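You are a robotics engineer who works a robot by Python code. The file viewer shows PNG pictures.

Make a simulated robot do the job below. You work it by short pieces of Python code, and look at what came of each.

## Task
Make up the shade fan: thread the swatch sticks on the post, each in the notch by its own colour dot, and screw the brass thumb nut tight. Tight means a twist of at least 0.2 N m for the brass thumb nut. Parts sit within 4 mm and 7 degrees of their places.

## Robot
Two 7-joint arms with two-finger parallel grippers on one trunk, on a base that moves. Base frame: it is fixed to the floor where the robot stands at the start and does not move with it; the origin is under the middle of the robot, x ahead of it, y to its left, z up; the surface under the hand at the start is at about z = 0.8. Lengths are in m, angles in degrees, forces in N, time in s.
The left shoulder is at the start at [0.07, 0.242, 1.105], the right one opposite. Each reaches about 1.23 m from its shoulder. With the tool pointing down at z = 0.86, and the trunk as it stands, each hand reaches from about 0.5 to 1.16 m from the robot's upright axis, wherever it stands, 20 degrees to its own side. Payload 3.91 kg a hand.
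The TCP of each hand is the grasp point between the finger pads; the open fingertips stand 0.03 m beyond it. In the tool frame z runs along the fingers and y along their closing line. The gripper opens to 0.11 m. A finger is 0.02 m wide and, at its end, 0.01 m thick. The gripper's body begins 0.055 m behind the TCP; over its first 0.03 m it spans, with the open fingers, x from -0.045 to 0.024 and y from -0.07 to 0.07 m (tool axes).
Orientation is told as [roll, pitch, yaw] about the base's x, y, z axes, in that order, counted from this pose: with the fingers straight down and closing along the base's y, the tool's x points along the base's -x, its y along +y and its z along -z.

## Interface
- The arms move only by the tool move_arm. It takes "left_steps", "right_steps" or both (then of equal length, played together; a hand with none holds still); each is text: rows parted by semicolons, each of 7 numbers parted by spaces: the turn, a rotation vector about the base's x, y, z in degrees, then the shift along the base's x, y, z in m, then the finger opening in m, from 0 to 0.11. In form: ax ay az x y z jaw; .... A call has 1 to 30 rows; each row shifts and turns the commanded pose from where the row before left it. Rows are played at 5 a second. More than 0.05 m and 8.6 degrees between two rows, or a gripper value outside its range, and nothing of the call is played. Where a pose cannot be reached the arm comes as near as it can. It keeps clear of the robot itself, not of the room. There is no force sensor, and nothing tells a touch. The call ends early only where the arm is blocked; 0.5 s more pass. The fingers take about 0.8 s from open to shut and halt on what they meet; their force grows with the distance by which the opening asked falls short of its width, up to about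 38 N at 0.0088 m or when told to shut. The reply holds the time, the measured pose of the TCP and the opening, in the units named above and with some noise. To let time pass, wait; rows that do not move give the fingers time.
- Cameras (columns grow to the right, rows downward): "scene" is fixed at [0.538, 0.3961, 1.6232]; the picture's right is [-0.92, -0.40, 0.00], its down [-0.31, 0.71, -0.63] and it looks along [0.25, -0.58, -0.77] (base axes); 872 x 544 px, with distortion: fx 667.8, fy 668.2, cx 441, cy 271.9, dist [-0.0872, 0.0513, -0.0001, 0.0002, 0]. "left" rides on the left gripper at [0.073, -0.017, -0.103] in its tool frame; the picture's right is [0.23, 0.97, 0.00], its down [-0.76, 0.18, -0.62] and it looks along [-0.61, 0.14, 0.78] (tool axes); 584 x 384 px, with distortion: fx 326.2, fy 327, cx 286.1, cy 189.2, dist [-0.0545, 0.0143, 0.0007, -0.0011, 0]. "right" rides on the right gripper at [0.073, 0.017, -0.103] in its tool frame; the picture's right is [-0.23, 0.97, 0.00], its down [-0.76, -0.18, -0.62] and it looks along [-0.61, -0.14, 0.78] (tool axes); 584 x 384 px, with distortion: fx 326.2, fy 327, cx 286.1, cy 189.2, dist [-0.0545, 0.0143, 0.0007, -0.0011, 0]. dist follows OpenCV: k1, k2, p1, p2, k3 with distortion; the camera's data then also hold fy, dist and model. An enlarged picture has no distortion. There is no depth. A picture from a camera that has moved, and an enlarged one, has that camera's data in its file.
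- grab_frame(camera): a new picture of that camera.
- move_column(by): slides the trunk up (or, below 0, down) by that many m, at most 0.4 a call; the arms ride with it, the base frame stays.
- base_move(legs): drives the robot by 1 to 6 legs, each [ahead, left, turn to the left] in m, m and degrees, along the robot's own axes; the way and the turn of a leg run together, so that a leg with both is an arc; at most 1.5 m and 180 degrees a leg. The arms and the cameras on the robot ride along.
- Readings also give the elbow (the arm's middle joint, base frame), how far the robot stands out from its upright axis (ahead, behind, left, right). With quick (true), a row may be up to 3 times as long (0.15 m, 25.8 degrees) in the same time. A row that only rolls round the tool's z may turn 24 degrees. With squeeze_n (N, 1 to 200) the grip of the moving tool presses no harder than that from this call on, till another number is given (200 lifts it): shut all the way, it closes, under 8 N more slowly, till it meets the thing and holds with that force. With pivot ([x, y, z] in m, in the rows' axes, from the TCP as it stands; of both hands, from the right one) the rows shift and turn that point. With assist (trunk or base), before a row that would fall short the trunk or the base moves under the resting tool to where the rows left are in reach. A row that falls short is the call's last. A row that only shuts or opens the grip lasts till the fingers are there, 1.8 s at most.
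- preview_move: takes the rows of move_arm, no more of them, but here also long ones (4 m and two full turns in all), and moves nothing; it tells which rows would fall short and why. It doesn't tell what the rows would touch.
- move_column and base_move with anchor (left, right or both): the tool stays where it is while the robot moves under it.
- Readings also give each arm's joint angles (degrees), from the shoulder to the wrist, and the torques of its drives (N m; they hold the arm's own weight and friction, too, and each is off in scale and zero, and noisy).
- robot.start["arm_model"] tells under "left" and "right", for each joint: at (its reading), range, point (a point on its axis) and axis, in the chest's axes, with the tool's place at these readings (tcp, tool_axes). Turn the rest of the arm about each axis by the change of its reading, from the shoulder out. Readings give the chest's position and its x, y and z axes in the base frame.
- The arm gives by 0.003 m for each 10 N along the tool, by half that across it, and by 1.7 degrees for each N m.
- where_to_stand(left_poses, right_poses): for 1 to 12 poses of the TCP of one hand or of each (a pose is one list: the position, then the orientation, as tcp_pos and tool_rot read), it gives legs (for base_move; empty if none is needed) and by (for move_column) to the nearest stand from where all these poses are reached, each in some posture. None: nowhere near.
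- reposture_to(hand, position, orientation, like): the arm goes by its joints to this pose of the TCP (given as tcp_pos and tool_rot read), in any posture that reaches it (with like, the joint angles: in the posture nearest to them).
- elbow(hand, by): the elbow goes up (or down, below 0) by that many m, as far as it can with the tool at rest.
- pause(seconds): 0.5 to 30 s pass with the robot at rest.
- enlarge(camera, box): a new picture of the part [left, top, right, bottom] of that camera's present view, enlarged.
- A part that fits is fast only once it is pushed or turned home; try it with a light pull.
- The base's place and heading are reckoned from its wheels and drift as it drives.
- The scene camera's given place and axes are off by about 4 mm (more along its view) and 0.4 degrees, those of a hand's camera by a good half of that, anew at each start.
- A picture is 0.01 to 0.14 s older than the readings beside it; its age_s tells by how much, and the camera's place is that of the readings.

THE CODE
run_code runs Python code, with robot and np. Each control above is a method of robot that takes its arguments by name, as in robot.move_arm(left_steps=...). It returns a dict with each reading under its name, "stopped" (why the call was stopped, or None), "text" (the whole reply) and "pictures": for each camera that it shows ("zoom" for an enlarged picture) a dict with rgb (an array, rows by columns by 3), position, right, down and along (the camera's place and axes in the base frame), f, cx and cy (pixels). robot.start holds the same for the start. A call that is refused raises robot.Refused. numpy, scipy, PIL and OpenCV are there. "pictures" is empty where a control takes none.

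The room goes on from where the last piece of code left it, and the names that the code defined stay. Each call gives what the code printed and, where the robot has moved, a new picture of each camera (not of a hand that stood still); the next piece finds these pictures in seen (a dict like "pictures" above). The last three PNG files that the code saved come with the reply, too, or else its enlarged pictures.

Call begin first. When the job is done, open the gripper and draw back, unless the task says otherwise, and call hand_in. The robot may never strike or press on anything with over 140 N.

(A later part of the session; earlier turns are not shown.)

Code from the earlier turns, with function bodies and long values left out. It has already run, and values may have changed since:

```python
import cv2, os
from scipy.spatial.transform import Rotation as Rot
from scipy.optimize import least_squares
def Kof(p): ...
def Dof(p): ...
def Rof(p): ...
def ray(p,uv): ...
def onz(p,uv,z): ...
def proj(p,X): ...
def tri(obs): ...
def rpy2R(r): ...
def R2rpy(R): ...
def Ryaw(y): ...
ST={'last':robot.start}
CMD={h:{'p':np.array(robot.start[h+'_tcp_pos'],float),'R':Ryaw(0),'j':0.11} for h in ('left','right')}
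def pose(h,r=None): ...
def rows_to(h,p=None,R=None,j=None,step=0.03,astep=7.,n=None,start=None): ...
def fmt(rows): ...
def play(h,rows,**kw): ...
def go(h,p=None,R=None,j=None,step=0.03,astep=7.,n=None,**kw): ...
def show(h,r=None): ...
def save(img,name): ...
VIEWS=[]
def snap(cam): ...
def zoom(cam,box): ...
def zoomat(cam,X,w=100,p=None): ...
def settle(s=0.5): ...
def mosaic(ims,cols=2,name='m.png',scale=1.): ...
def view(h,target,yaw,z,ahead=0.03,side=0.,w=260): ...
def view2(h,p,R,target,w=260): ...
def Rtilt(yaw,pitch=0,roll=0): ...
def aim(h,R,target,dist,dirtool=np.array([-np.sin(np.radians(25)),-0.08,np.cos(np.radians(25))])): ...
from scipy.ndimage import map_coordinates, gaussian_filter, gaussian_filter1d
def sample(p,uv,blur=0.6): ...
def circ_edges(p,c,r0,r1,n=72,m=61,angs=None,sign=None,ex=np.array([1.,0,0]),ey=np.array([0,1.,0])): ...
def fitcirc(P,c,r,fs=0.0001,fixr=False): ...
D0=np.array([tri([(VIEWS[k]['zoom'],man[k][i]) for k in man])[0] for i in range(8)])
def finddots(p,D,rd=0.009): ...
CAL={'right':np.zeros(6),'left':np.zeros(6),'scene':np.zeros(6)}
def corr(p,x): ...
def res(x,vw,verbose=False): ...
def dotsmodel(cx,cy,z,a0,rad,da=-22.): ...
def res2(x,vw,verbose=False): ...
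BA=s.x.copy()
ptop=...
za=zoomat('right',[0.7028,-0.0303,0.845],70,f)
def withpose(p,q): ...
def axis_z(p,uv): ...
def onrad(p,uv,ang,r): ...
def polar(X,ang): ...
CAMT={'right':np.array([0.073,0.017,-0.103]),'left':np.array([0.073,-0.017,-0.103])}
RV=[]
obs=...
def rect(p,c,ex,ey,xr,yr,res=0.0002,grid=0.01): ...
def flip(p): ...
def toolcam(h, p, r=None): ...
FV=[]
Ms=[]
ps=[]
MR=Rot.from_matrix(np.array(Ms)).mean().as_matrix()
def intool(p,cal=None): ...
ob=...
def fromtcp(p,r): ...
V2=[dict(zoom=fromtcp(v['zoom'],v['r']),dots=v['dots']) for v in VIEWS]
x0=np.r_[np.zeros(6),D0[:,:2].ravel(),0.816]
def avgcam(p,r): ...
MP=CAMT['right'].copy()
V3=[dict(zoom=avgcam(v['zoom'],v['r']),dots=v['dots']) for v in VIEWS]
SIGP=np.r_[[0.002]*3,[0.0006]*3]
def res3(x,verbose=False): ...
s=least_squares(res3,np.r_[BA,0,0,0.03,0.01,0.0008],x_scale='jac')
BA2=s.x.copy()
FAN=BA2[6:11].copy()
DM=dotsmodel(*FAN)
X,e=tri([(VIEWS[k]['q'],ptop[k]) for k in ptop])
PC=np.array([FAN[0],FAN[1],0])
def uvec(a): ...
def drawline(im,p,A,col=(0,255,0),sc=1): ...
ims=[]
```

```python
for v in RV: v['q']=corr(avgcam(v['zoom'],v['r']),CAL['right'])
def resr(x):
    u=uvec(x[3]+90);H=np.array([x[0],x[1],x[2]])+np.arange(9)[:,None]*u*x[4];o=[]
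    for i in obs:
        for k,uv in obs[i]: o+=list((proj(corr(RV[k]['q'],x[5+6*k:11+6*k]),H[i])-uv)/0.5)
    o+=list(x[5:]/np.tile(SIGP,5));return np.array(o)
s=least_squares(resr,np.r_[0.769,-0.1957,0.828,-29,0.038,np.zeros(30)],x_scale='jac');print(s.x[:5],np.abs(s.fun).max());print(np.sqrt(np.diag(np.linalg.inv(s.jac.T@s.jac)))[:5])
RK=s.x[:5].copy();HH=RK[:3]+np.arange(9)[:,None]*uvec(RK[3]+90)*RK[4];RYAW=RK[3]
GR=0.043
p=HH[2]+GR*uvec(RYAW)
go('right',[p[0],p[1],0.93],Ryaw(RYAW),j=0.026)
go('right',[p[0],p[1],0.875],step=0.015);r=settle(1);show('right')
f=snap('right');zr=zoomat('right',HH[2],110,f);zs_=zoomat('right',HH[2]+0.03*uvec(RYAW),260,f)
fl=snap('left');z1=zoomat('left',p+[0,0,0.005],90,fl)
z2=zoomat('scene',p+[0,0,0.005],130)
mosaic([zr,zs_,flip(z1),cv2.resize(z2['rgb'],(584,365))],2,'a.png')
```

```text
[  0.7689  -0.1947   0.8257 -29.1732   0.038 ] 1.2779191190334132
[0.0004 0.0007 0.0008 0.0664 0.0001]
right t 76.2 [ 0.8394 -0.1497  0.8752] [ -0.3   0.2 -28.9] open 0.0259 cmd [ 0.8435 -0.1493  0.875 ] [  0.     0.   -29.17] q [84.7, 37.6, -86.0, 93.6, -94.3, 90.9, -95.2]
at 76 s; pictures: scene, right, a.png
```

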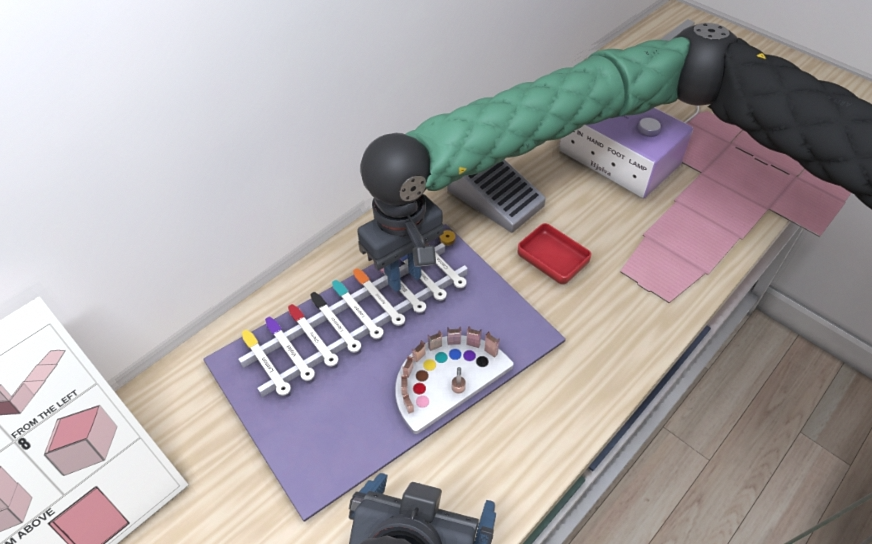

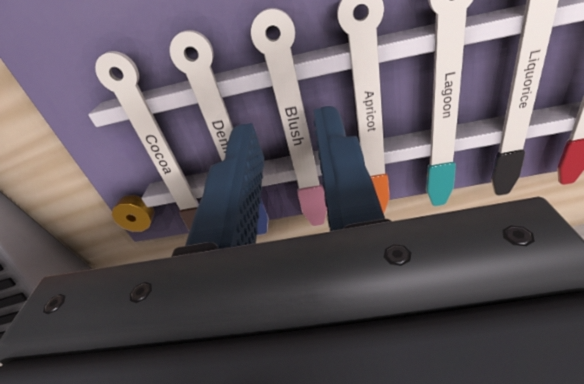

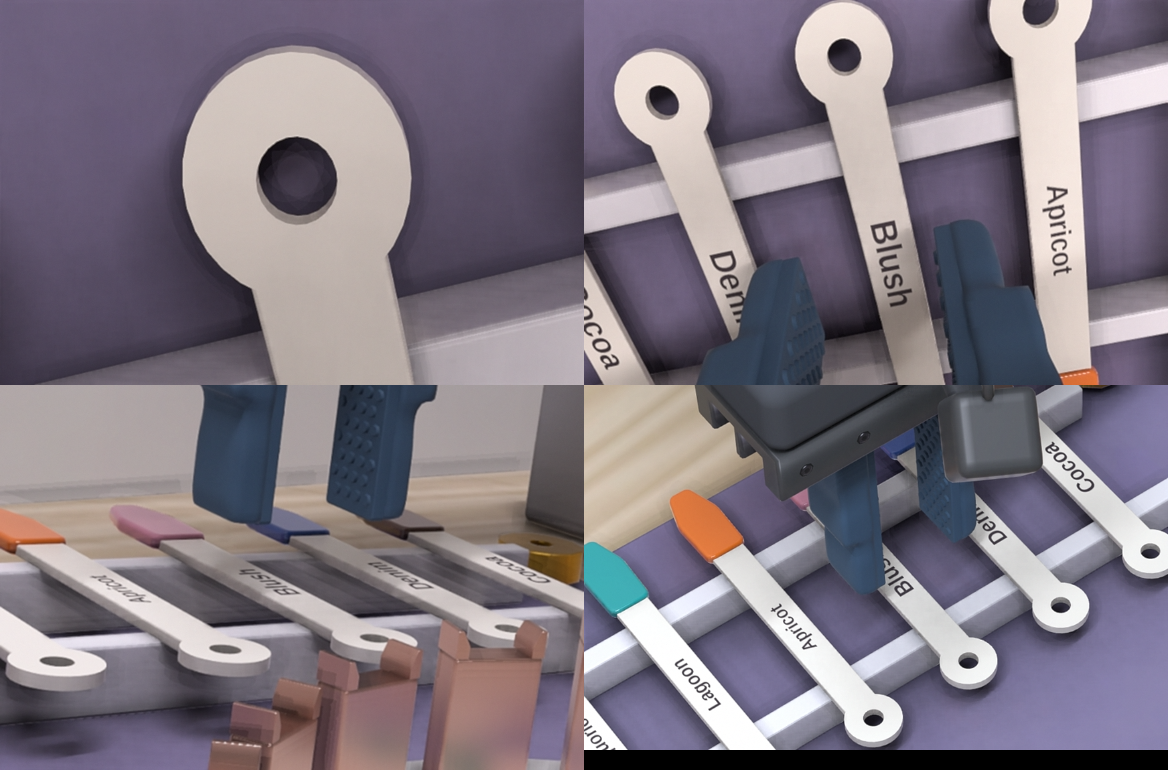

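```python
def first_drop(I,thr=12,win=4):
    # I: profiles (n,m,3) starting on the white top face; returns fractional index or nan
    L=I.mean(2);out=np.full(len(L),np.nan)
    for i,l in enumerate(L):
        if np.isnan(l[:6]).any(): continue
        l0=l[:5].mean();k=np.where(l<l0-thr)[0]
        if len(k)==0 or k[0]<4: continue
        k=k[0];g=-np.gradient(l)
        while k+1<len(l)-1 and g[k+1]>g[k]: k+=1
        while k>1 and g[k-1]>g[k]: k-=1
        if k<1 or k>=len(l)-1 or np.isnan(g[k-1:k+2]).any(): continue
        den=g[k-1]-2*g[k]+g[k+1]
        out[i]=k+(0.5*(g[k-1]-g[k+1])/den if den<0 else 0)
    return out
def edge_pts(p,A,B,m=51,thr=12):
    t=np.linspace(0,1,m);P=A[:,None,:]+(B-A)[:,None,:]*t[None,:,None]
    I=sample(p,proj(p,P.reshape(-1,3)).reshape(len(A),m,2),0.8);k=first_drop(I,thr);ok=~np.isnan(k)
    return (A+(B-A)*(np.nan_to_num(k)/(m-1))[:,None])[ok]
def ring_fit(q,c,back,Ro=0.0095,rh=0.0034,w0=0.0025):
    # c: guess of the centre on the top plane; back: angle (deg) at which the shank leaves
    c=np.array(c,float);ao=np.radians(back+np.linspace(48,312,90));ai=np.linspace(0,2*np.pi,60,endpoint=False)
    do=np.c_[np.cos(ao),np.sin(ao),0*ao];di=np.c_[np.cos(ai),np.sin(ai),0*ai]
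    for w in (w0,0.0014,0.0011):
        Po=edge_pts(q,c+do*(Ro-w),c+do*(Ro+w));c,Ro_,eo=fitcirc(Po,c,Ro,fs=w/15)
        if abs(Ro_-Ro)<0.002: Ro=Ro_
    Pi=edge_pts(q,c+di*(Ro*0.358+0.001),c+di*(Ro*0.358-0.001))
    try: ci,ri,ei=fitcirc(Pi,c,rh,fs=0.00005)
    except Exception: ci,ri,ei=c,np.nan,np.nan
    return dict(c=c,R=Ro_,e=eo,n=len(Po),ci=ci,ri=ri,ei=ei,Po=Po,Pi=Pi)
def shank_fit(q,c,back,r0=0.012,r1=0.03,hw=0.006):
    ang=back
    for w in (0.002,0.0012):
        u=uvec(ang);t=uvec(ang+90);rr=np.linspace(r0,r1,40)[:,None];Ls=[]
        for s_ in (-1,1):
            P=edge_pts(q,c+u*rr+s_*t*(hw-w),c+u*rr+s_*t*(hw+w));Ls.append(np.c_[(P-c)@u,(P-c)@t,np.full(len(P),s_)])
        L=np.vstack(Ls)
        s=least_squares(lambda x:L[:,1]-(x[0]*L[:,0]+L[:,2]*x[1]+x[2]),[0,hw,0],loss='cauchy',f_scale=5e-5,x_scale=[0.01,1e-3,1e-3])
        ang+=np.degrees(s.x[0])
    return ang,2*s.x[1],s.x[2]
qa,qb=intool(zr),intool(zs_)
for zt in (0.048,0.050,0.052):
    cs=[ring_fit(qb,onz(qb,uv,zt),180) for uv in ((78,101),(260,55),(456,9))]
    a=ring_fit(qa,onz(qa,(297,177),zt),180)
    print(zt,[np.linalg.norm(cs[i]['c']-cs[i+1]['c']).round(5) for i in (0,1)],[round(x['R'],5) for x in cs],{k:np.round(a[k],5) for k in ('c','R','e','n','ci','ri','ei')},shank_fit(qb,cs[1]['c'],180,r1=0.06))
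```

```text
0.048 [np.float64(0.03761), np.float64(0.03766)] [np.float64(0.0094), np.float64(0.00944), np.float64(0.00945)] {'c': array([0.0401, 0.0029, 0.048 ]), 'R': np.float64(0.00941), 'e': np.float64(1e-05), 'n': np.int64(90), 'ci': array([0.0401, 0.0029, 0.048 ]), 'ri': np.float64(0.00333), 'ei': np.float64(1e-05)} (np.float64(180.18731644961264), np.float64(0.0119773553374892), np.float64(-6.158301257863994e-05))
0.05 [np.float64(0.03812), np.float64(0.03816)] [np.float64(0.00952), np.float64(0.00957), np.float64(0.00958)] {'c': array([0.0396, 0.0027, 0.05  ]), 'R': np.float64(0.00953), 'e': np.float64(1e-05), 'n': np.int64(90), 'ci': array([0.0396, 0.0027, 0.05  ]), 'ri': np.float64(0.00337), 'ei': np.float64(1e-05)} (np.float64(180.2072186595752), np.float64(0.012122744802776409), np.float64(-7.159585664430064e-05))
0.052 [np.float64(0.03862), np.float64(0.03867)] [np.float64(0.00965), np.float64(0.00969), np.float64(0.00971)] {'c': array([0.0392, 0.0025, 0.052 ]), 'R': np.float64(0.00966), 'e': np.float64(1e-05), 'n': np.int64(90), 'ci': array([0.0392, 0.0025, 0.052 ]), 'ri': np.float64(0.00342), 'ei': np.float64(1e-05)} (np.float64(180.22819922060705), np.float64(0.012312093393405209), np.float64(-0.00010974025372286614))
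at 76 s; pictures: none, as the robot has not moved
```

```python
def toolzoom(X,w):
    f=snap('right');ft=intool(f);H,W=f['rgb'].shape[:2];h=w*H/W
    u,v=proj(ft,X);u=np.clip(u,w/2,W-w/2);v=np.clip(v,h/2,H-h/2)
    return intool(zoom('right',[u-w/2,v-h/2,u+w/2,v+h/2]))
def find_ring(q,c):
    # coarse search for the ring (bright annulus) near c on plane z=c[2]
    res=0.0002;im=rect(q,c,np.array([1.,0,0]),np.array([0,1.,0]),(-0.018,0.018),(-0.018,0.018),res,0).astype(float).mean(2)
    yy,xx=np.mgrid[-55:56,-55:56]*res;rr=np.hypot(xx,yy);an=np.abs(np.degrees(np.arctan2(yy,xx)))
    a=(rr>0.004)&(rr<0.009);b=((rr>0.0098)&(rr<0.011)&(an<130))|(rr<0.003);K=a/a.sum()-b/b.sum()
    S=cv2.filter2D(im,-1,K)[45:-45,45:-45];iy,ix=np.unravel_index(np.argmax(S),S.shape)
    return np.array([c[0]-0.018+(ix+45)*res,c[1]+0.018-(iy+45)*res,c[2]])
def meas_stick(guess,search=True,w=130,verbose=True):
    q=toolzoom(np.array(guess)-[0.008,0,0],w);c=find_ring(q,np.array(guess,float)) if search else np.array(guess,float)
    o=q['position']
    for it in range(2):
        a=ring_fit(q,c,180);c=o+(a['c']-o)*0.0095/a['R']
    q2=toolzoom(c-[0.022,0,0],170)
    ang,wd,off=shank_fit(q2,c,180,r1=0.03)
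    m=dict(c=c,ang=ang-180,w=wd,q=q,q2=q2,fit=a)
    if verbose: print('ring(tool,mm)',(c*1e3).round(2),'ang %.2f w %.2f off %.2f'%(ang-180,wd*1e3,off*1e3),'n',a['n'],'e %.3f'%(a['e']*1e3),'hole',((a['ci']-a['c'])*1e3).round(2),'%.2f'%(a['ri']*1e3))
    return m
def shift(h,d,dyaw=0,**kw):
    return go(h,CMD[h]['p']+np.array(d),Rot.from_euler('z',dyaw,degrees=True).as_matrix()@CMD[h]['R'],**kw)
GT=np.array([0.043,0,0.025])
m=meas_stick([0.04,0.003,0.0494])
d=CMD['right']['R']@(m['c']-GT-[0,0,0.012]);shift('right',d,-m['ang'],step=0.008);settle(0.5)
m=meas_stick(GT+[0,0,0.012])
d=CMD['right']['R']@(m['c']-GT);shift('right',d,-m['ang'],step=0.005);settle(0.5);show('right')
m=meas_stick(GT)
fl=snap('left');z1=zoomat('left',p+[0,0,0.0],70,fl)
mosaic([m['q'],m['q2'],flip(z1)],2,'a.png')
```

```text
ring(tool,mm) [39.76  2.75 49.39] ang 0.20 w 11.96 off -0.07 n 90 e 0.014 hole [-0.01 -0.01  0.  ] 3.36
ring(tool,mm) [44.09 -2.01 35.78] ang -0.31 w 11.93 off -0.06 n 69 e 0.014 hole [-0.01 -0.    0.  ] 3.36
right t 78.9 [ 0.8433 -0.1483  0.8517] [  0.    0.2 -29. ] open 0.0259 cmd [ 0.8458 -0.1497  0.8518] [  0.     0.   -29.06] q [83.4, 37.2, -86.5, 92.8, -95.7, 89.3, -95.7]
ring(tool,mm) [43.69 -0.01 25.8 ] ang 0.29 w 12.02 off -0.13 n 58 e 0.013 hole [ 0.   -0.01  0.  ] 3.36
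at 79 s; pictures: scene, right, a.png
```

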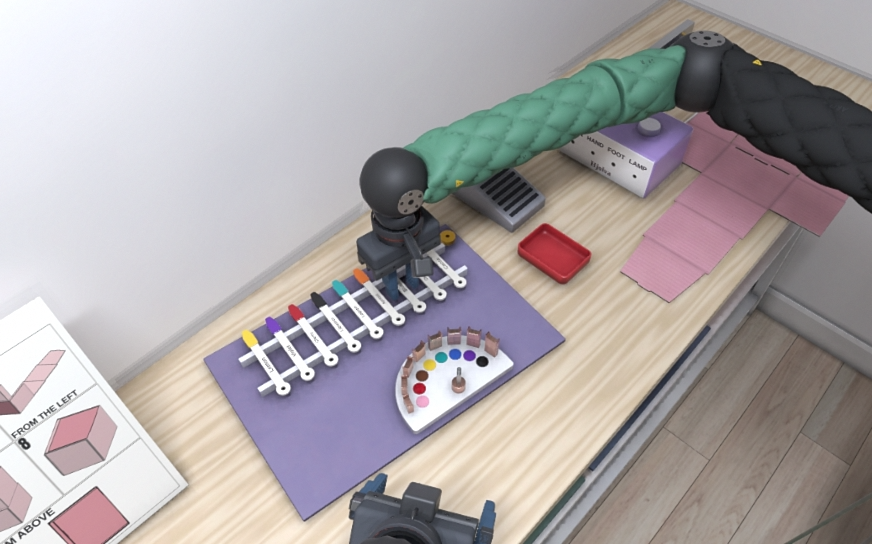

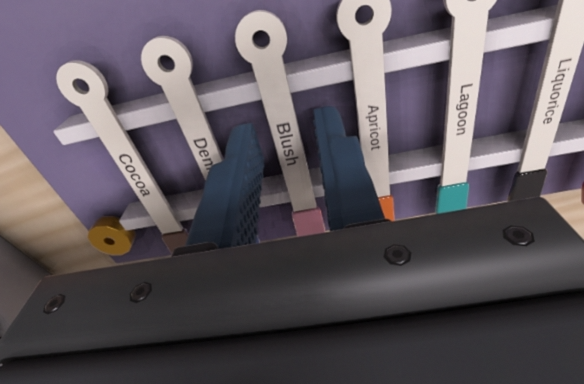

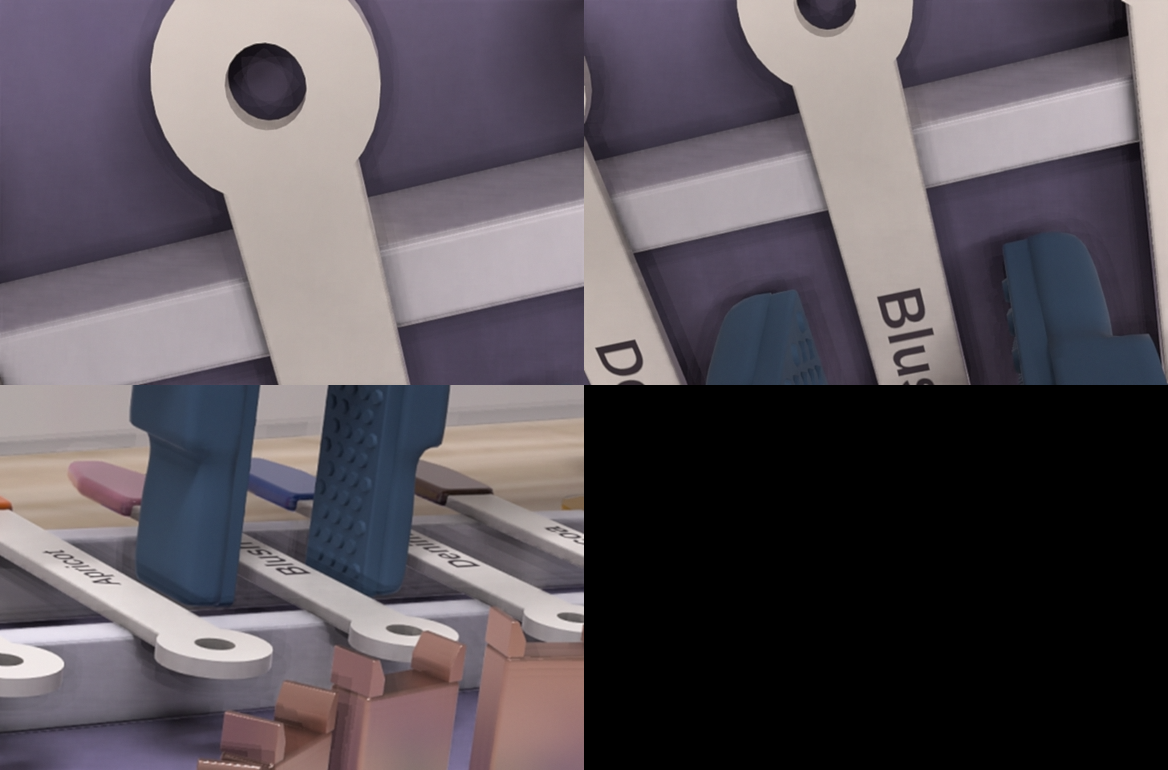

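```python
def meas_stick(guess,search=True,w=130,verbose=True,shank=True):
    q=toolzoom(np.array(guess),w);c=find_ring(q,np.array(guess,float)) if search else np.array(guess,float)
    o=q['position']
    for it in range(2):
        a=ring_fit(q,c,180);c=o+(a['c']-o)*0.0095/a['R']
    ang,wd,off,q2=180,0,0,None
    if shank:
        q2=toolzoom(c-[0.022,0,0],170); ang,wd,off=shank_fit(q2,c,180,r1=0.03)
    m=dict(c=c,ang=ang-180,w=wd,q=q,q2=q2,fit=a)
    if verbose: print('ring(tool,mm)',(c*1e3).round(2),'ang %.2f w %.2f off %.2f'%(ang-180,wd*1e3,off*1e3),'n',a['n'],'e %.3f'%(a['e']*1e3),'hole',((a['ci']-a['c'])*1e3).round(2),'%.2f'%(a['ri']*1e3))
    return m
Rr=CMD['right']['R']
m=meas_stick(GT);c0=m['c'];acc=np.zeros(3)
for d in [(0,0,0),(0,.5,0),(0,.5,0),(0,.5,0),(0,-.5,0),(0,-.5,0),(0,-.5,0),(.5,0,0),(.5,0,0),(-.5,0,0),(-.5,0,0),(0,0,-1),(0,0,-1),(0,0,1),(0,0,1)]:
    d=np.array(d)*1e-3;acc+=d;shift('right',Rr@d);m=meas_stick(GT,verbose=False,shank=False);e1=(c0-m['c'])*1e3
    r=settle(0.5);m=meas_stick(GT,verbose=False,shank=False)
    print((acc*1e3).round(1),e1.round(2),((c0-m['c'])*1e3).round(2),r['right_tcp_pos'],r['right_tool_rot'],r['chest position'])
```

```text
ring(tool,mm) [43.68 -0.01 25.8 ] ang 0.29 w 12.02 off -0.13 n 90 e 0.013 hole [-0. -0.  0.] 3.36
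[0. 0. 0.] [-0.01 -0.01  0.03] [ 0.01 -0.    0.05] [0.8433, -0.1483, 0.8517] [0.0, 0.2, -29.0] [0.0099, -0.0001, 1.1058]
[0.  0.5 0. ] [0.03 0.01 0.04] [0.03 0.01 0.06] [0.8433, -0.1482, 0.8517] [0.0, 0.2, -29.0] [0.0099, -0.0001, 1.1058]
[0. 1. 0.] [ 0.18  0.45 -0.53] [ 0.15  0.43 -0.5 ] [0.8439, -0.1493, 0.8529] [0.0, 0.2, -29.0] [0.0099, -0.0001, 1.1058]
[0.  1.5 0. ] [-1.24  1.08 -1.1 ] [-0.51  0.61 -0.67] [0.8445, -0.1484, 0.8524] [0.0, 0.2, -29.0] [0.0099, -0.0001, 1.1058]
[0. 1. 0.] [-0.53  0.65 -0.64] [-0.51  0.66 -0.65] [0.8445, -0.1483, 0.8524] [0.0, 0.2, -29.0] [0.0099, -0.0001, 1.1058]
[0.  0.5 0. ] [ 0.33  0.28 -1.18] [ 0.22  0.27 -1.2 ] [0.8439, -0.1486, 0.8524] [0.0, 0.2, -29.0] [0.01, -0.0001, 1.1058]
[0. 0. 0.] [-0.44  0.11 -0.83] [-0.42  0.07 -0.79] [0.8445, -0.1494, 0.8523] [0.0, 0.2, -29.0] [0.0099, -0.0001, 1.1058]
[0.5 0.  0. ] [-0.44  0.06 -0.79] [-0.45  0.06 -0.81] [0.8446, -0.1494, 0.8523] [0.0, 0.2, -29.0] [0.0099, -0.0001, 1.1058]
[1. 0. 0.] [-0.43  0.07 -0.81] [-0.43  0.07 -0.8 ] [0.8446, -0.1494, 0.8523] [0.0, 0.2, -29.0] [0.0099, -0.0001, 1.1058]
[0.5 0.  0. ] [-0.43  0.08 -0.8 ] [-0.43  0.07 -0.8 ] [0.8446, -0.1494, 0.8523] [0.0, 0.2, -29.0] [0.0099, -0.0001, 1.1058]
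[0. 0. 0.] [-0.44  0.07 -0.81] [-0.44  0.07 -0.81] [0.8446, -0.1494, 0.8523] [0.0, 0.2, -29.0] [0.0099, -0.0001, 1.1058]
[ 0.  0. -1.] [-1.11 -0.12 -1.33] [-1.12 -0.14 -1.37] [0.8451, -0.1499, 0.8529] [0.0, 0.2, -29.0] [0.0099, -0.0001, 1.1058]
[ 0.  0. -2.] [-1.81 -0.35 -1.94] [-1.79 -0.36 -1.95] [0.8448, -0.1505, 0.8548] [0.0, 0.2, -29.0] [0.0099, -0.0001, 1.1058]
[ 0.  0. -1.] [-2.49 -0.56 -1.52] [-2.46 -0.58 -1.48] [0.8462, -0.1508, 0.8537] [0.0, 0.2, -29.0] [0.0099, -0.0001, 1.1058]
[0. 0. 0.] [-1.49  0.52  0.01] [-1.51  0.43 -0.05] [0.8451, -0.15, 0.8516] [0.0, 0.2, -29.0] [0.0099, -0.0001, 1.1058]
at 93 s; pictures: scene, 253_zoom.png, 256_zoom.png, 259_zoom.png
```

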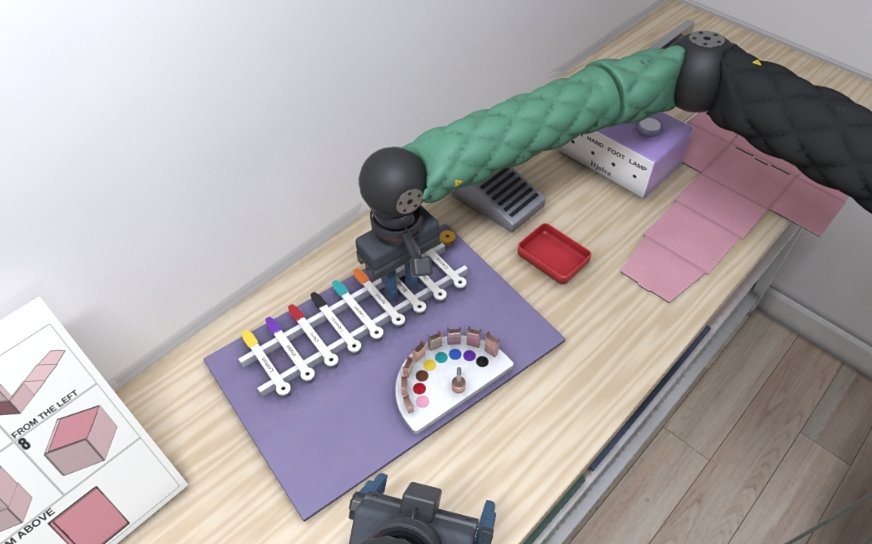

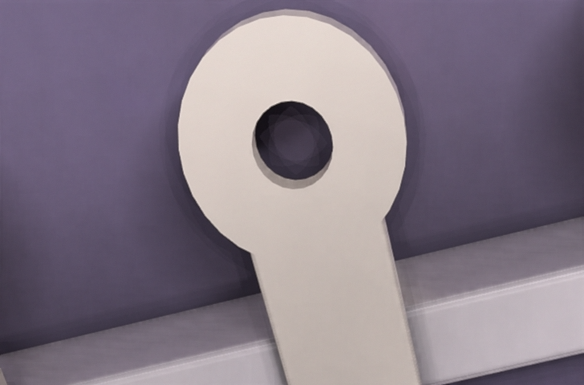

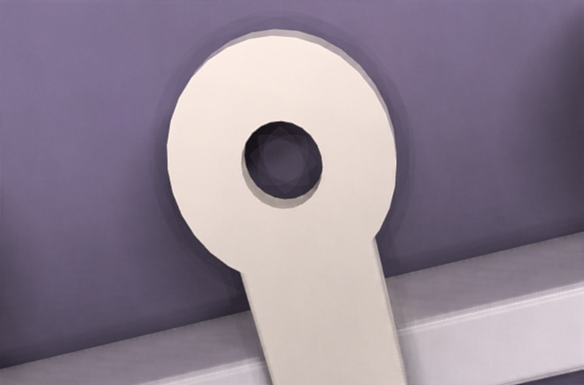

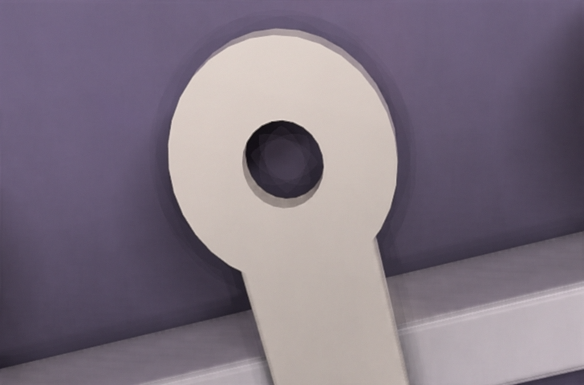

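```python
m=meas_stick(GT);c0=m['c'];acc=0
for d in (0.002,0.002,0.01,-0.005,-0.005,-0.002,-0.001,-0.001):
    r=robot.move_column(by=d);ST['last']=r;acc+=d
    m=meas_stick(c0+[0,0,acc],verbose=False,shank=False)
    print(round(acc*1e3,1),((m['c']-c0)*1e3).round(2),r['t'],r['right_tcp_pos'],r['right_tool_rot'],r['chest position'],r['right_joint angles'],r['stopped'])
save(m['q']['rgb'],'a.png')
```

```text
ring(tool,mm) [45.19 -0.44 25.86] ang 0.19 w 11.87 off -0.02 n 90 e 0.011 hole [-0.   -0.01  0.  ] 3.36
2.0 [0.78 0.23 1.55] 93.3 [0.8454, -0.1506, 0.8531] [0.0, 0.2, -29.0] [0.01, -0.0001, 1.1058] [83.4, 37.2, -86.4, 92.5, -95.6, 89.4, -96.0] None
4.0 [ 0.51 -0.35  4.24] 93.9 [0.8451, -0.1484, 0.8559] [0.0, 0.1, -29.0] [0.0099, 0.0, 1.1058] [83.6, 37.2, -86.4, 92.5, -95.5, 89.6, -95.9] None
14.0 [ 0.55 -0.06 13.62] 94.8 [0.8458, -0.149, 0.8648] [0.0, 0.2, -29.0] [0.0103, 0.0005, 1.1196] [83.1, 37.1, -86.2, 92.4, -95.8, 89.5, -96.0] None
9.0 [ 0.21 -0.63  9.24] 95.6 [0.8455, -0.15, 0.8608] [0.0, 0.2, -29.0] [0.0113, 0.0022, 1.1156] [83.1, 37.1, -86.2, 92.5, -95.8, 89.4, -95.9] None
4.0 [ 0.44 -0.01  4.46] 96.5 [0.8455, -0.15, 0.8565] [0.0, 0.1, -29.0] [0.0107, 0.0023, 1.1111] [83.1, 37.2, -86.2, 92.5, -95.9, 89.5, -95.9] None
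2.0 [-0.03  0.22  1.92] 97.1 [0.8456, -0.1492, 0.8541] [0.0, 0.2, -29.0] [0.0116, 0.0009, 1.109] [83.1, 37.2, -86.2, 92.6, -95.9, 89.5, -95.9] None
1.0 [-0.18 -0.1   1.36] 97.9 [0.8465, -0.1494, 0.8535] [0.0, 0.2, -29.0] [0.0115, 0.0009, 1.109] [83.1, 37.2, -86.2, 92.6, -95.9, 89.4, -95.9] None
0.0 [ 0.29 -0.26  0.64] 98.7 [0.8447, -0.1492, 0.8517] [0.0, 0.1, -29.0] [0.0107, 0.0008, 1.1068] [83.1, 37.1, -86.1, 92.5, -95.9, 89.5, -95.9] None
at 99 s; pictures: scene, a.png
```

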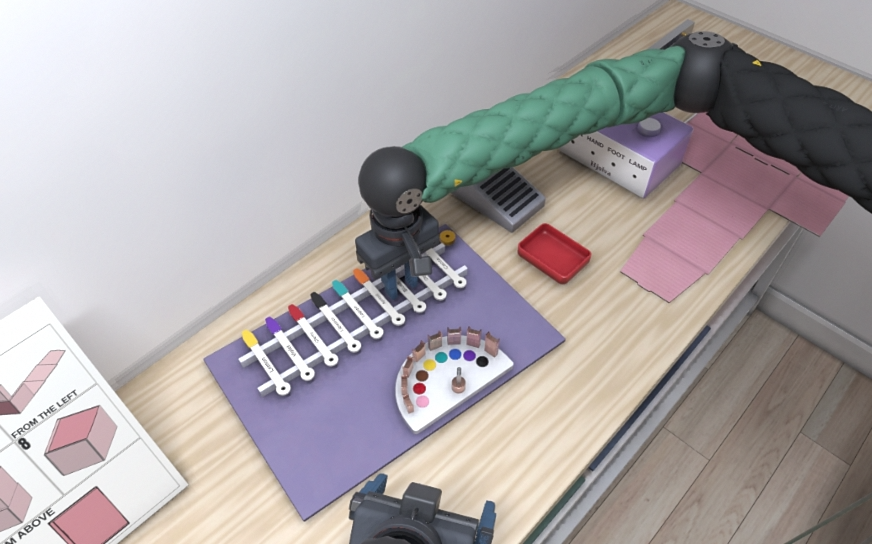

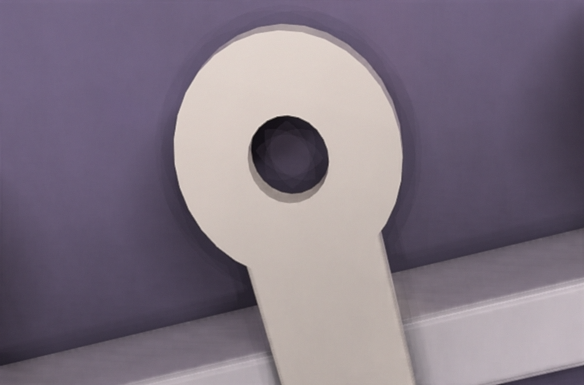

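```python
def trim_grip(GT,tol=(0.0015,0.0007,0.0005),guess=None):
    m=meas_stick(GT if guess is None else guess)
    for it in range(6):
        e=m['c']-GT
        if (np.abs(e)<tol).all(): break
        shift('right',CMD['right']['R']@e*(1 if np.abs(e).max()>0.003 else 0.8),-m['ang']*0.5,step=0.005);settle(0.5)
        m=meas_stick(GT)
    return m
m=trim_grip(GT)
r=go('right',j=0.0,squeeze_n=15);r=settle(0.7);show('right')
m=meas_stick(GT)
shift('right',[0,0,0.012],step=0.004);r=settle(0.5);show('right')
m=meas_stick(GT)
fl=snap('left');z1=zoomat('left',p+[0,0,0.012],70,fl)
mosaic([m['q'],m['q2'],flip(z1)],2,'a.png')
```

```text
ring(tool,mm) [45.47 -0.69 26.53] ang 0.22 w 11.89 off -0.05 n 90 e 0.012 hole [-0. -0.  0.] 3.36
ring(tool,mm) [44.42 -0.16 24.38] ang 0.23 w 11.99 off -0.10 n 90 e 0.013 hole [-0. -0.  0.] 3.36
ring(tool,mm) [43.08 -0.07 24.7 ] ang 0.15 w 11.88 off -0.00 n 90 e 0.011 hole [-0. -0.  0.] 3.36
right t 103.1 [ 0.8418 -0.1493  0.8505] [ -0.3   0.2 -29.4] open 0.0111 cmd [ 0.8427 -0.1487  0.8511] [  0.     0.   -29.29] q [83.0, 37.2, -86.2, 92.8, -95.9, 89.7, -95.2]
ring(tool,mm) [43.15 -0.22 24.65] ang 0.02 w 12.08 off -0.19 n 90 e 0.012 hole [-0.   -0.01  0.  ] 3.36
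right t 104.8 [ 0.8433 -0.147   0.8637] [ -0.3   0.2 -29.4] open 0.0111 cmd [ 0.8427 -0.1487  0.8631] [  0.     0.   -29.29] q [83.6, 37.1, -85.8, 93.0, -95.4, 90.4, -95.1]
ring(tool,mm) [43.15 -0.22 24.67] ang 0.05 w 12.12 off -0.21 n 90 e 0.013 hole [-0. -0.  0.] 3.37
at 105 s; pictures: scene, right, a.png
```

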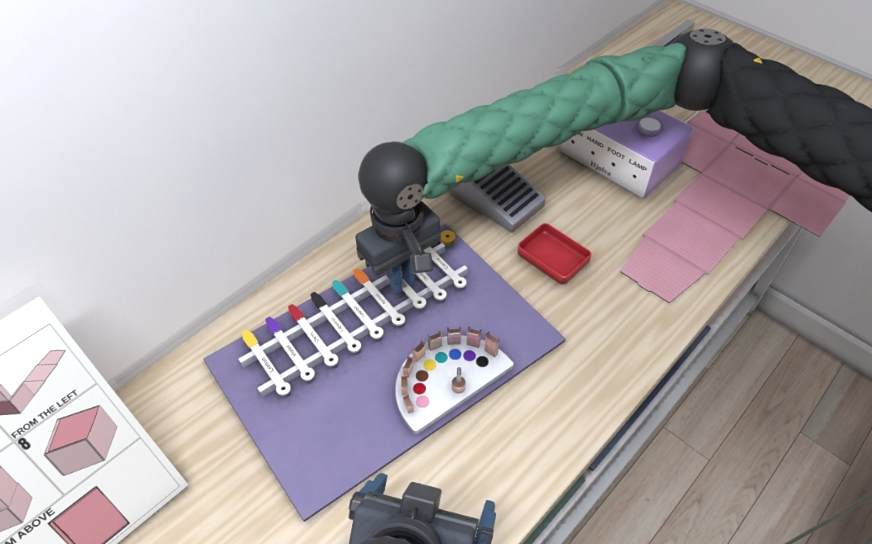

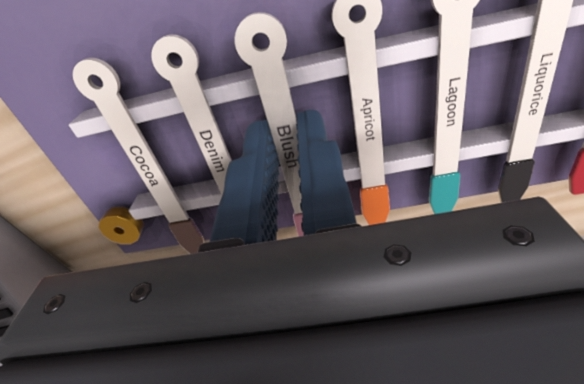

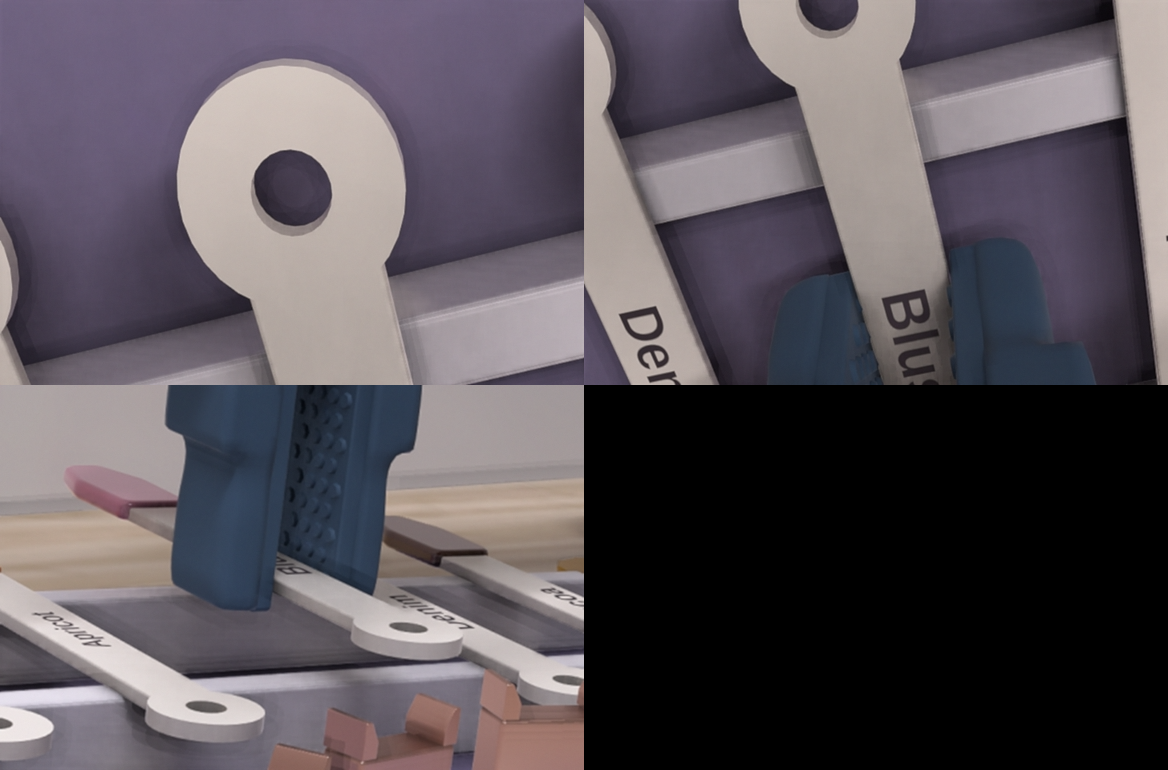

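```python
POST=np.array([FAN[0],FAN[1],0.8690])
HELD=m
def hover_pose(i,gap,c):
    R=Ryaw(FAN[3]-22*i); return POST+[0,0,gap+0.003]-R@c,R
def carry(i,c,gap=0.008):
    p,R=hover_pose(i,gap,c)
    go('right',np.r_[CMD['right']['p'][:2],0.93],step=0.02)
    go('right',np.r_[p[:2],0.93],R,step=0.025,astep=6)
    go('right',p,R,step=0.008);settle(0.7);show('right')
carry(0,HELD['c'])
def sideviews(z=None):
    fl=snap('left');X=POST.copy()
    if z is not None: X[2]=z
    return zoomat('left',X,60,fl),zoomat('left',np.r_[POST[:2],0.855]+[0.02,0,0],190,fl)
m=meas_stick(HELD['c'],search=False)
a,b=sideviews()
mosaic([m['q'],toolzoom(HELD['c'],70),flip(a),flip(b)],2,'a.png')
```

```text
right t 111.0 [0.7314 0.0017 0.9042] [ 0.   0.2 47.6] open 0.0111 cmd [0.7313 0.0025 0.9047] [ 0.    0.   47.86] q [86.8, 29.1, -86.0, 104.6, -92.5, 93.0, -152.2]
ring(tool,mm) [43.13 -0.23 24.95] ang 0.13 w 12.23 off -0.26 n 71 e 0.018 hole [-0.03  0.01  0.  ] 3.38
at 111 s; pictures: scene, right, a.png
```

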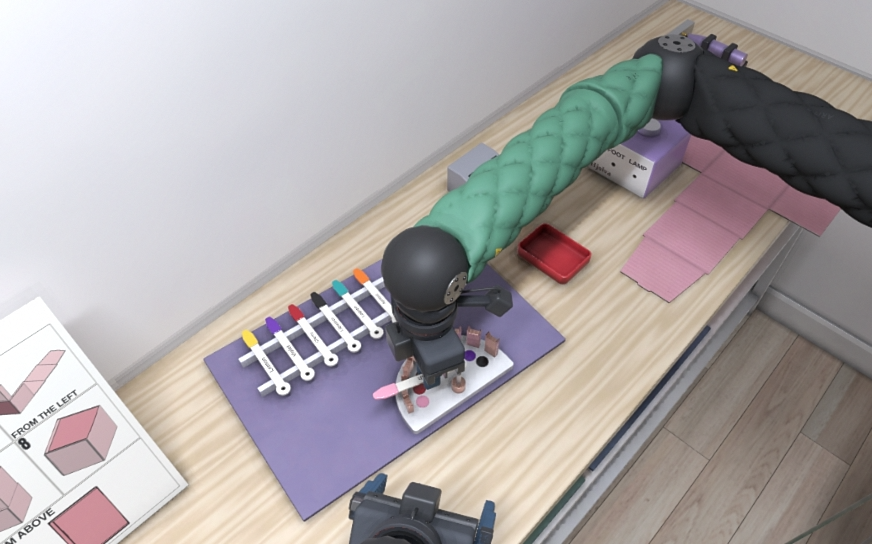

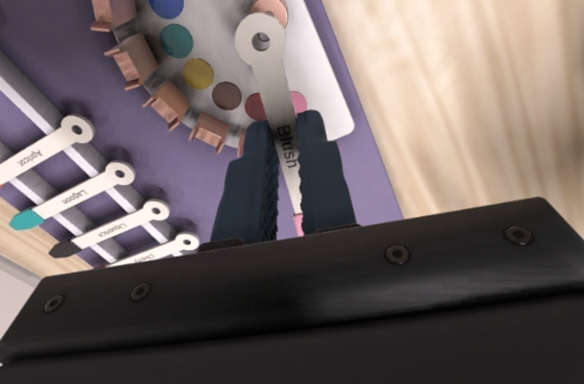

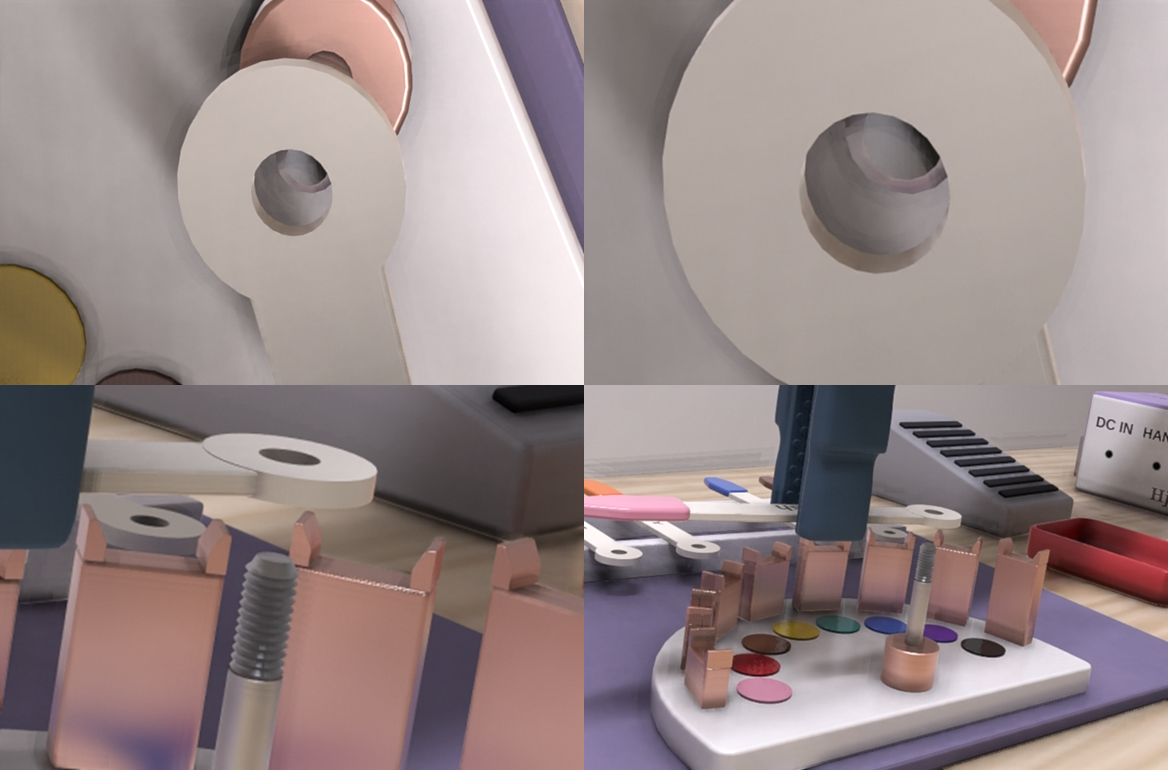

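```python
DOTR=0.00905
DCOL=np.array([[225,140,175],[170,35,50],[100,58,45],[210,175,55],[35,130,130],[45,75,160],[85,40,135],[35,32,35]],float)
def occluded(o,P,placed,Tw,c):
    # o camera, P points (world); placed: number of sticks on; Tw=(R,p) tool pose; c ring in the tool (or None)
    occ=np.zeros(len(P),bool)
    def at(z): return o+(P-o)*((z-o[2])/(P[:,2]-o[2]))[:,None]
    for i in range(placed):
        for dz in (0,0.003):
            Q=at(FAN[2]+0.0135+0.003*i+dz)-PC;u=uvec(FAN[3]-22*i);t=uvec(FAN[3]-22*i+90)
            occ|=((Q@u>0)&(np.abs(Q@t)<0.0085))|(np.hypot(Q[:,0],Q[:,1])<0.0115)
    R,p=Tw;ot=R.T@(o-p);Pt=(P-p)@R
    def att(z): return ot+(Pt-ot)*((z-ot[2])/(Pt[:,2]-ot[2]))[:,None]
    if c is not None:
        for dz in (0,0.003):
            Q=att(c[2]+dz);occ|=((Q[:,0]<c[0])&(np.abs(Q[:,1])<0.008))|(np.hypot(Q[:,0]-c[0],Q[:,1]-c[1])<0.0115)
    j=ST['last']['right_opening']/2
    for z in np.arange(0.031,-0.05,-0.004):
        Q=att(z);occ|=(np.abs(Q[:,0])<0.012)&(np.abs(Q[:,1])>j-0.002)&(np.abs(Q[:,1])<j+(0.013 if z>0.01 else 0.018))
    return occ
def locate(placed,c,verbose=True,box=(110,0,430,210)):
    zq=zoom('right',box);r=ST['last']
    q0=corr(avgcam(zq,r),CAL['right']);x=np.zeros(6);qt=intool(zq)
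    a=np.linspace(0,2*np.pi,90,endpoint=False);dirs=np.c_[np.cos(a),np.sin(a),0*a]
    C=np.repeat(DM,len(a),0);N=np.tile(dirs,(8,1));ID=np.repeat(np.arange(8),len(a))
    def Tw(q):
        R=Rof(q)@Rof(qt).T;return R,q['position']-R@qt['position']
    for w in (0.003,0.0015,0.0007):
        q=corr(q0,x);vis=~occluded(q['position'],C+N*DOTR,placed,Tw(q),c)
        Cv,Nv,Iv=C[vis],N[vis],ID[vis];rr=np.linspace(-w,w,41)
        P=Cv[:,None]+Nv[:,None]*(DOTR+rr)[None,:,None]
        I=sample(zq,proj(q,P.reshape(-1,3)).reshape(len(Cv),41,2),0.7)
        g=np.gradient(I.mean(2),axis=1);ok=~np.isnan(g).any(1);g=np.nan_to_num(g)
        g=gaussian_filter1d(g,1.0,axis=1);k=np.argmax(g,1);ok&=(k>0)&(k<40);k=np.clip(k,1,39);ar=np.arange(len(k))
        g0,g1,g2=g[ar,k-1],g[ar,k],g[ar,k+1];dk=0.5*(g0-g2)/np.minimum(g0-2*g1+g2,-1e-9)
        ok&=g1/(rr[1]-rr[0])>15/0.001
        E=Cv+Nv*(DOTR+rr[k]+np.clip(dk,-1,1)*(rr[1]-rr[0]))[:,None];uv=proj(q,E)[ok];Ck=Cv[ok];Ik=Iv[ok]
        def f(y):
            e=np.linalg.norm(onz(corr(q0,y[:6]),uv,FAN[2])-Ck,axis=1)-DOTR-y[6]
            e=e/(w/8); e=np.sign(e)*np.sqrt(np.log1p(e**2))*0.6
            return np.r_[e,y[:3]/0.0012,y[3:6]/0.001,y[6]/0.0001]
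        s=least_squares(f,np.r_[x,0],x_scale=1e-3);x=s.x[:6]
    q=corr(q0,x);R,p=Tw(q)
    e=np.linalg.norm(onz(q,uv,FAN[2])-Ck,axis=1)-DOTR-s.x[6];inl=np.abs(e)<0.00015
    o=dict(q=q,R=R,p=p,post=R.T@(POST-p),uv=uv,inl=inl,yaw=R2rpy(R)[2],n=np.bincount(Ik[inl],minlength=8))
    if c is not None: o['err']=p+R@c+[0,0,-0.003]-POST
    if verbose: print('tcp',p,'rpy',R2rpy(R).round(2),'dx',(x[3:]*1e3).round(2),'dr %.2f'%(s.x[6]*1e3),'n',o['n'],len(e),'ring-post(mm)',(o['err']*1e3).round(2) if c is not None else '')
    return o
def circle3(c,r,n=60):
    a=np.linspace(0,2*np.pi,n);return np.array(c)+r*np.c_[np.cos(a),np.sin(a),0*a]
def dotted(im,p,A,col=(0,255,0)):
    for u,v in proj(p,np.array(A)): cv2.circle(im,(int(u*16),int(v*16)),12,col,-1,cv2.LINE_AA,4)
def over_post(L,c,w=70):
    qz=toolzoom(c,w);qw=withpose(qz,L['q']);im=qz['rgb'].copy()
    dotted(im,qw,circle3(POST,0.002,25));dotted(im,qw,circle3(POST-[0,0,0.001],0.003,25),(255,0,0));return im
def over_dots(L):
    im=L['q']['rgb'].copy()
    for (u,v),k in zip(L['uv'],L['inl']): cv2.circle(im,(int(u*16),int(v*16)),12,(0,255,0) if k else (255,0,0),-1,cv2.LINE_AA,4)
    return im
c=HELD['c'];L=locate(0,c)
mosaic([over_dots(L),over_post(L,c)],2,'a.png')
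def unflip(uv,p): return (p['rgb'].shape[1]-1-uv[0],p['rgb'].shape[0]-1-uv[1])
def side_offset(a,uv_post,uv_ring):
    d0=ray(a,unflip(uv_post,a));d1=ray(a,unflip(uv_ring,a));D=np.linalg.norm(POST-a['position'])
    n=np.r_[d0[:2],0];n/=np.linalg.norm(n);X0=d0*D;X1=d1*(X0@n)/(d1@n);t=np.array([-n[1],n[0],0])
    return (X1-X0)@t*1e3,(X1-X0)[2]*1e3,t,n,d0
print(side_offset(a,(273,176),(290,72)))
```

```text
tcp [0.7321 0.0018 0.9046] rpy [ 0.    0.21 47.64] dx [-0.1   0.6   0.33] dr 0.02 n [17 32 77 60 76 47  0  0] 348 ring-post(mm) [ 0.57 -0.69  8.07]
(np.float64(-0.01682770993673651), np.float64(11.695675429642144), array([0.9646, 0.2639, 0.    ]), array([ 0.2639, -0.9646,  0.    ]), array([ 0.2553, -0.9333, -0.2525]))
at 111 s; pictures: a.png
```

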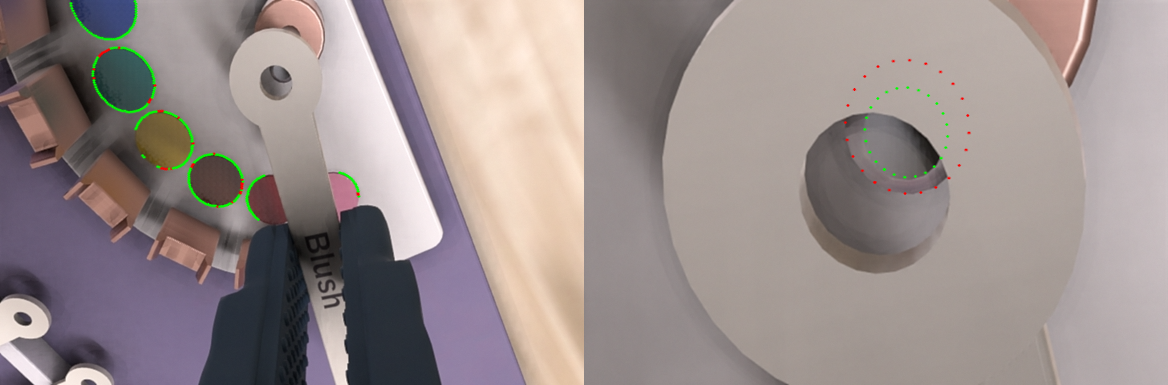

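```python
BIAS=np.array([0,0,0.0003])
def servo(i,c,gap=0.0015,tol=0.00045,maxit=10):
    tgt=FAN[3]-22*i
    for it in range(maxit):
        L=locate(i,c);e=L['err']+BIAS;ey=tgt-L['yaw']
        if np.hypot(*e[:2])<tol and abs(e[2]-gap)<0.0008 and abs(ey)<0.45: return L
        dz=gap-e[2]
        if np.hypot(*e[:2])>0.001: dz+=0.0015
        dz=max(dz,-0.0035)
        dy=ey*0.7 if abs(ey)>0.15 else 0
        lev=CMD['right']['R']@c;dl=np.cross([0,0,np.radians(dy)],lev)
        shift('right',np.r_[-0.75*e[:2],dz]-dl,dy,n=2);settle(0.5)
    print('servo did not converge');return locate(i,c)
L=servo(0,c)
a,b=sideviews()
mosaic([over_dots(L),over_post(L,c),flip(a),flip(b)],2,'a.png')
```

```text
tcp [0.7321 0.0018 0.9046] rpy [ 0.    0.21 47.64] dx [-0.09  0.61  0.32] dr 0.01 n [17 32 78 59 78 47  0  0] 348 ring-post(mm) [ 0.56 -0.69  8.08]
tcp [0.7313 0.0022 0.901 ] rpy [ 0.01  0.26 48.15] dx [-0.09  0.52 -0.47] dr 0.03 n [13 28 79 54 85 47  0  0] 339 ring-post(mm) [ 0.07 -0.49  4.53]
tcp [0.7315 0.0029 0.8985] rpy [ 0.    0.3  48.12] dx [0.06 0.34 0.35] dr 0.02 n [12 32 75 61 83 48  0  0] 339 ring-post(mm) [0.2 0.2 2.1]
tcp [0.7311 0.0022 0.8973] rpy [-0.28 -0.11 47.62] dx [ 0.35 -0.2   1.39] dr 0.02 n [12 29 78 63 83 50  0  0] 339 ring-post(mm) [-0.28 -0.22  0.51]
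at 115 s; pictures: scene, right, a.png
```

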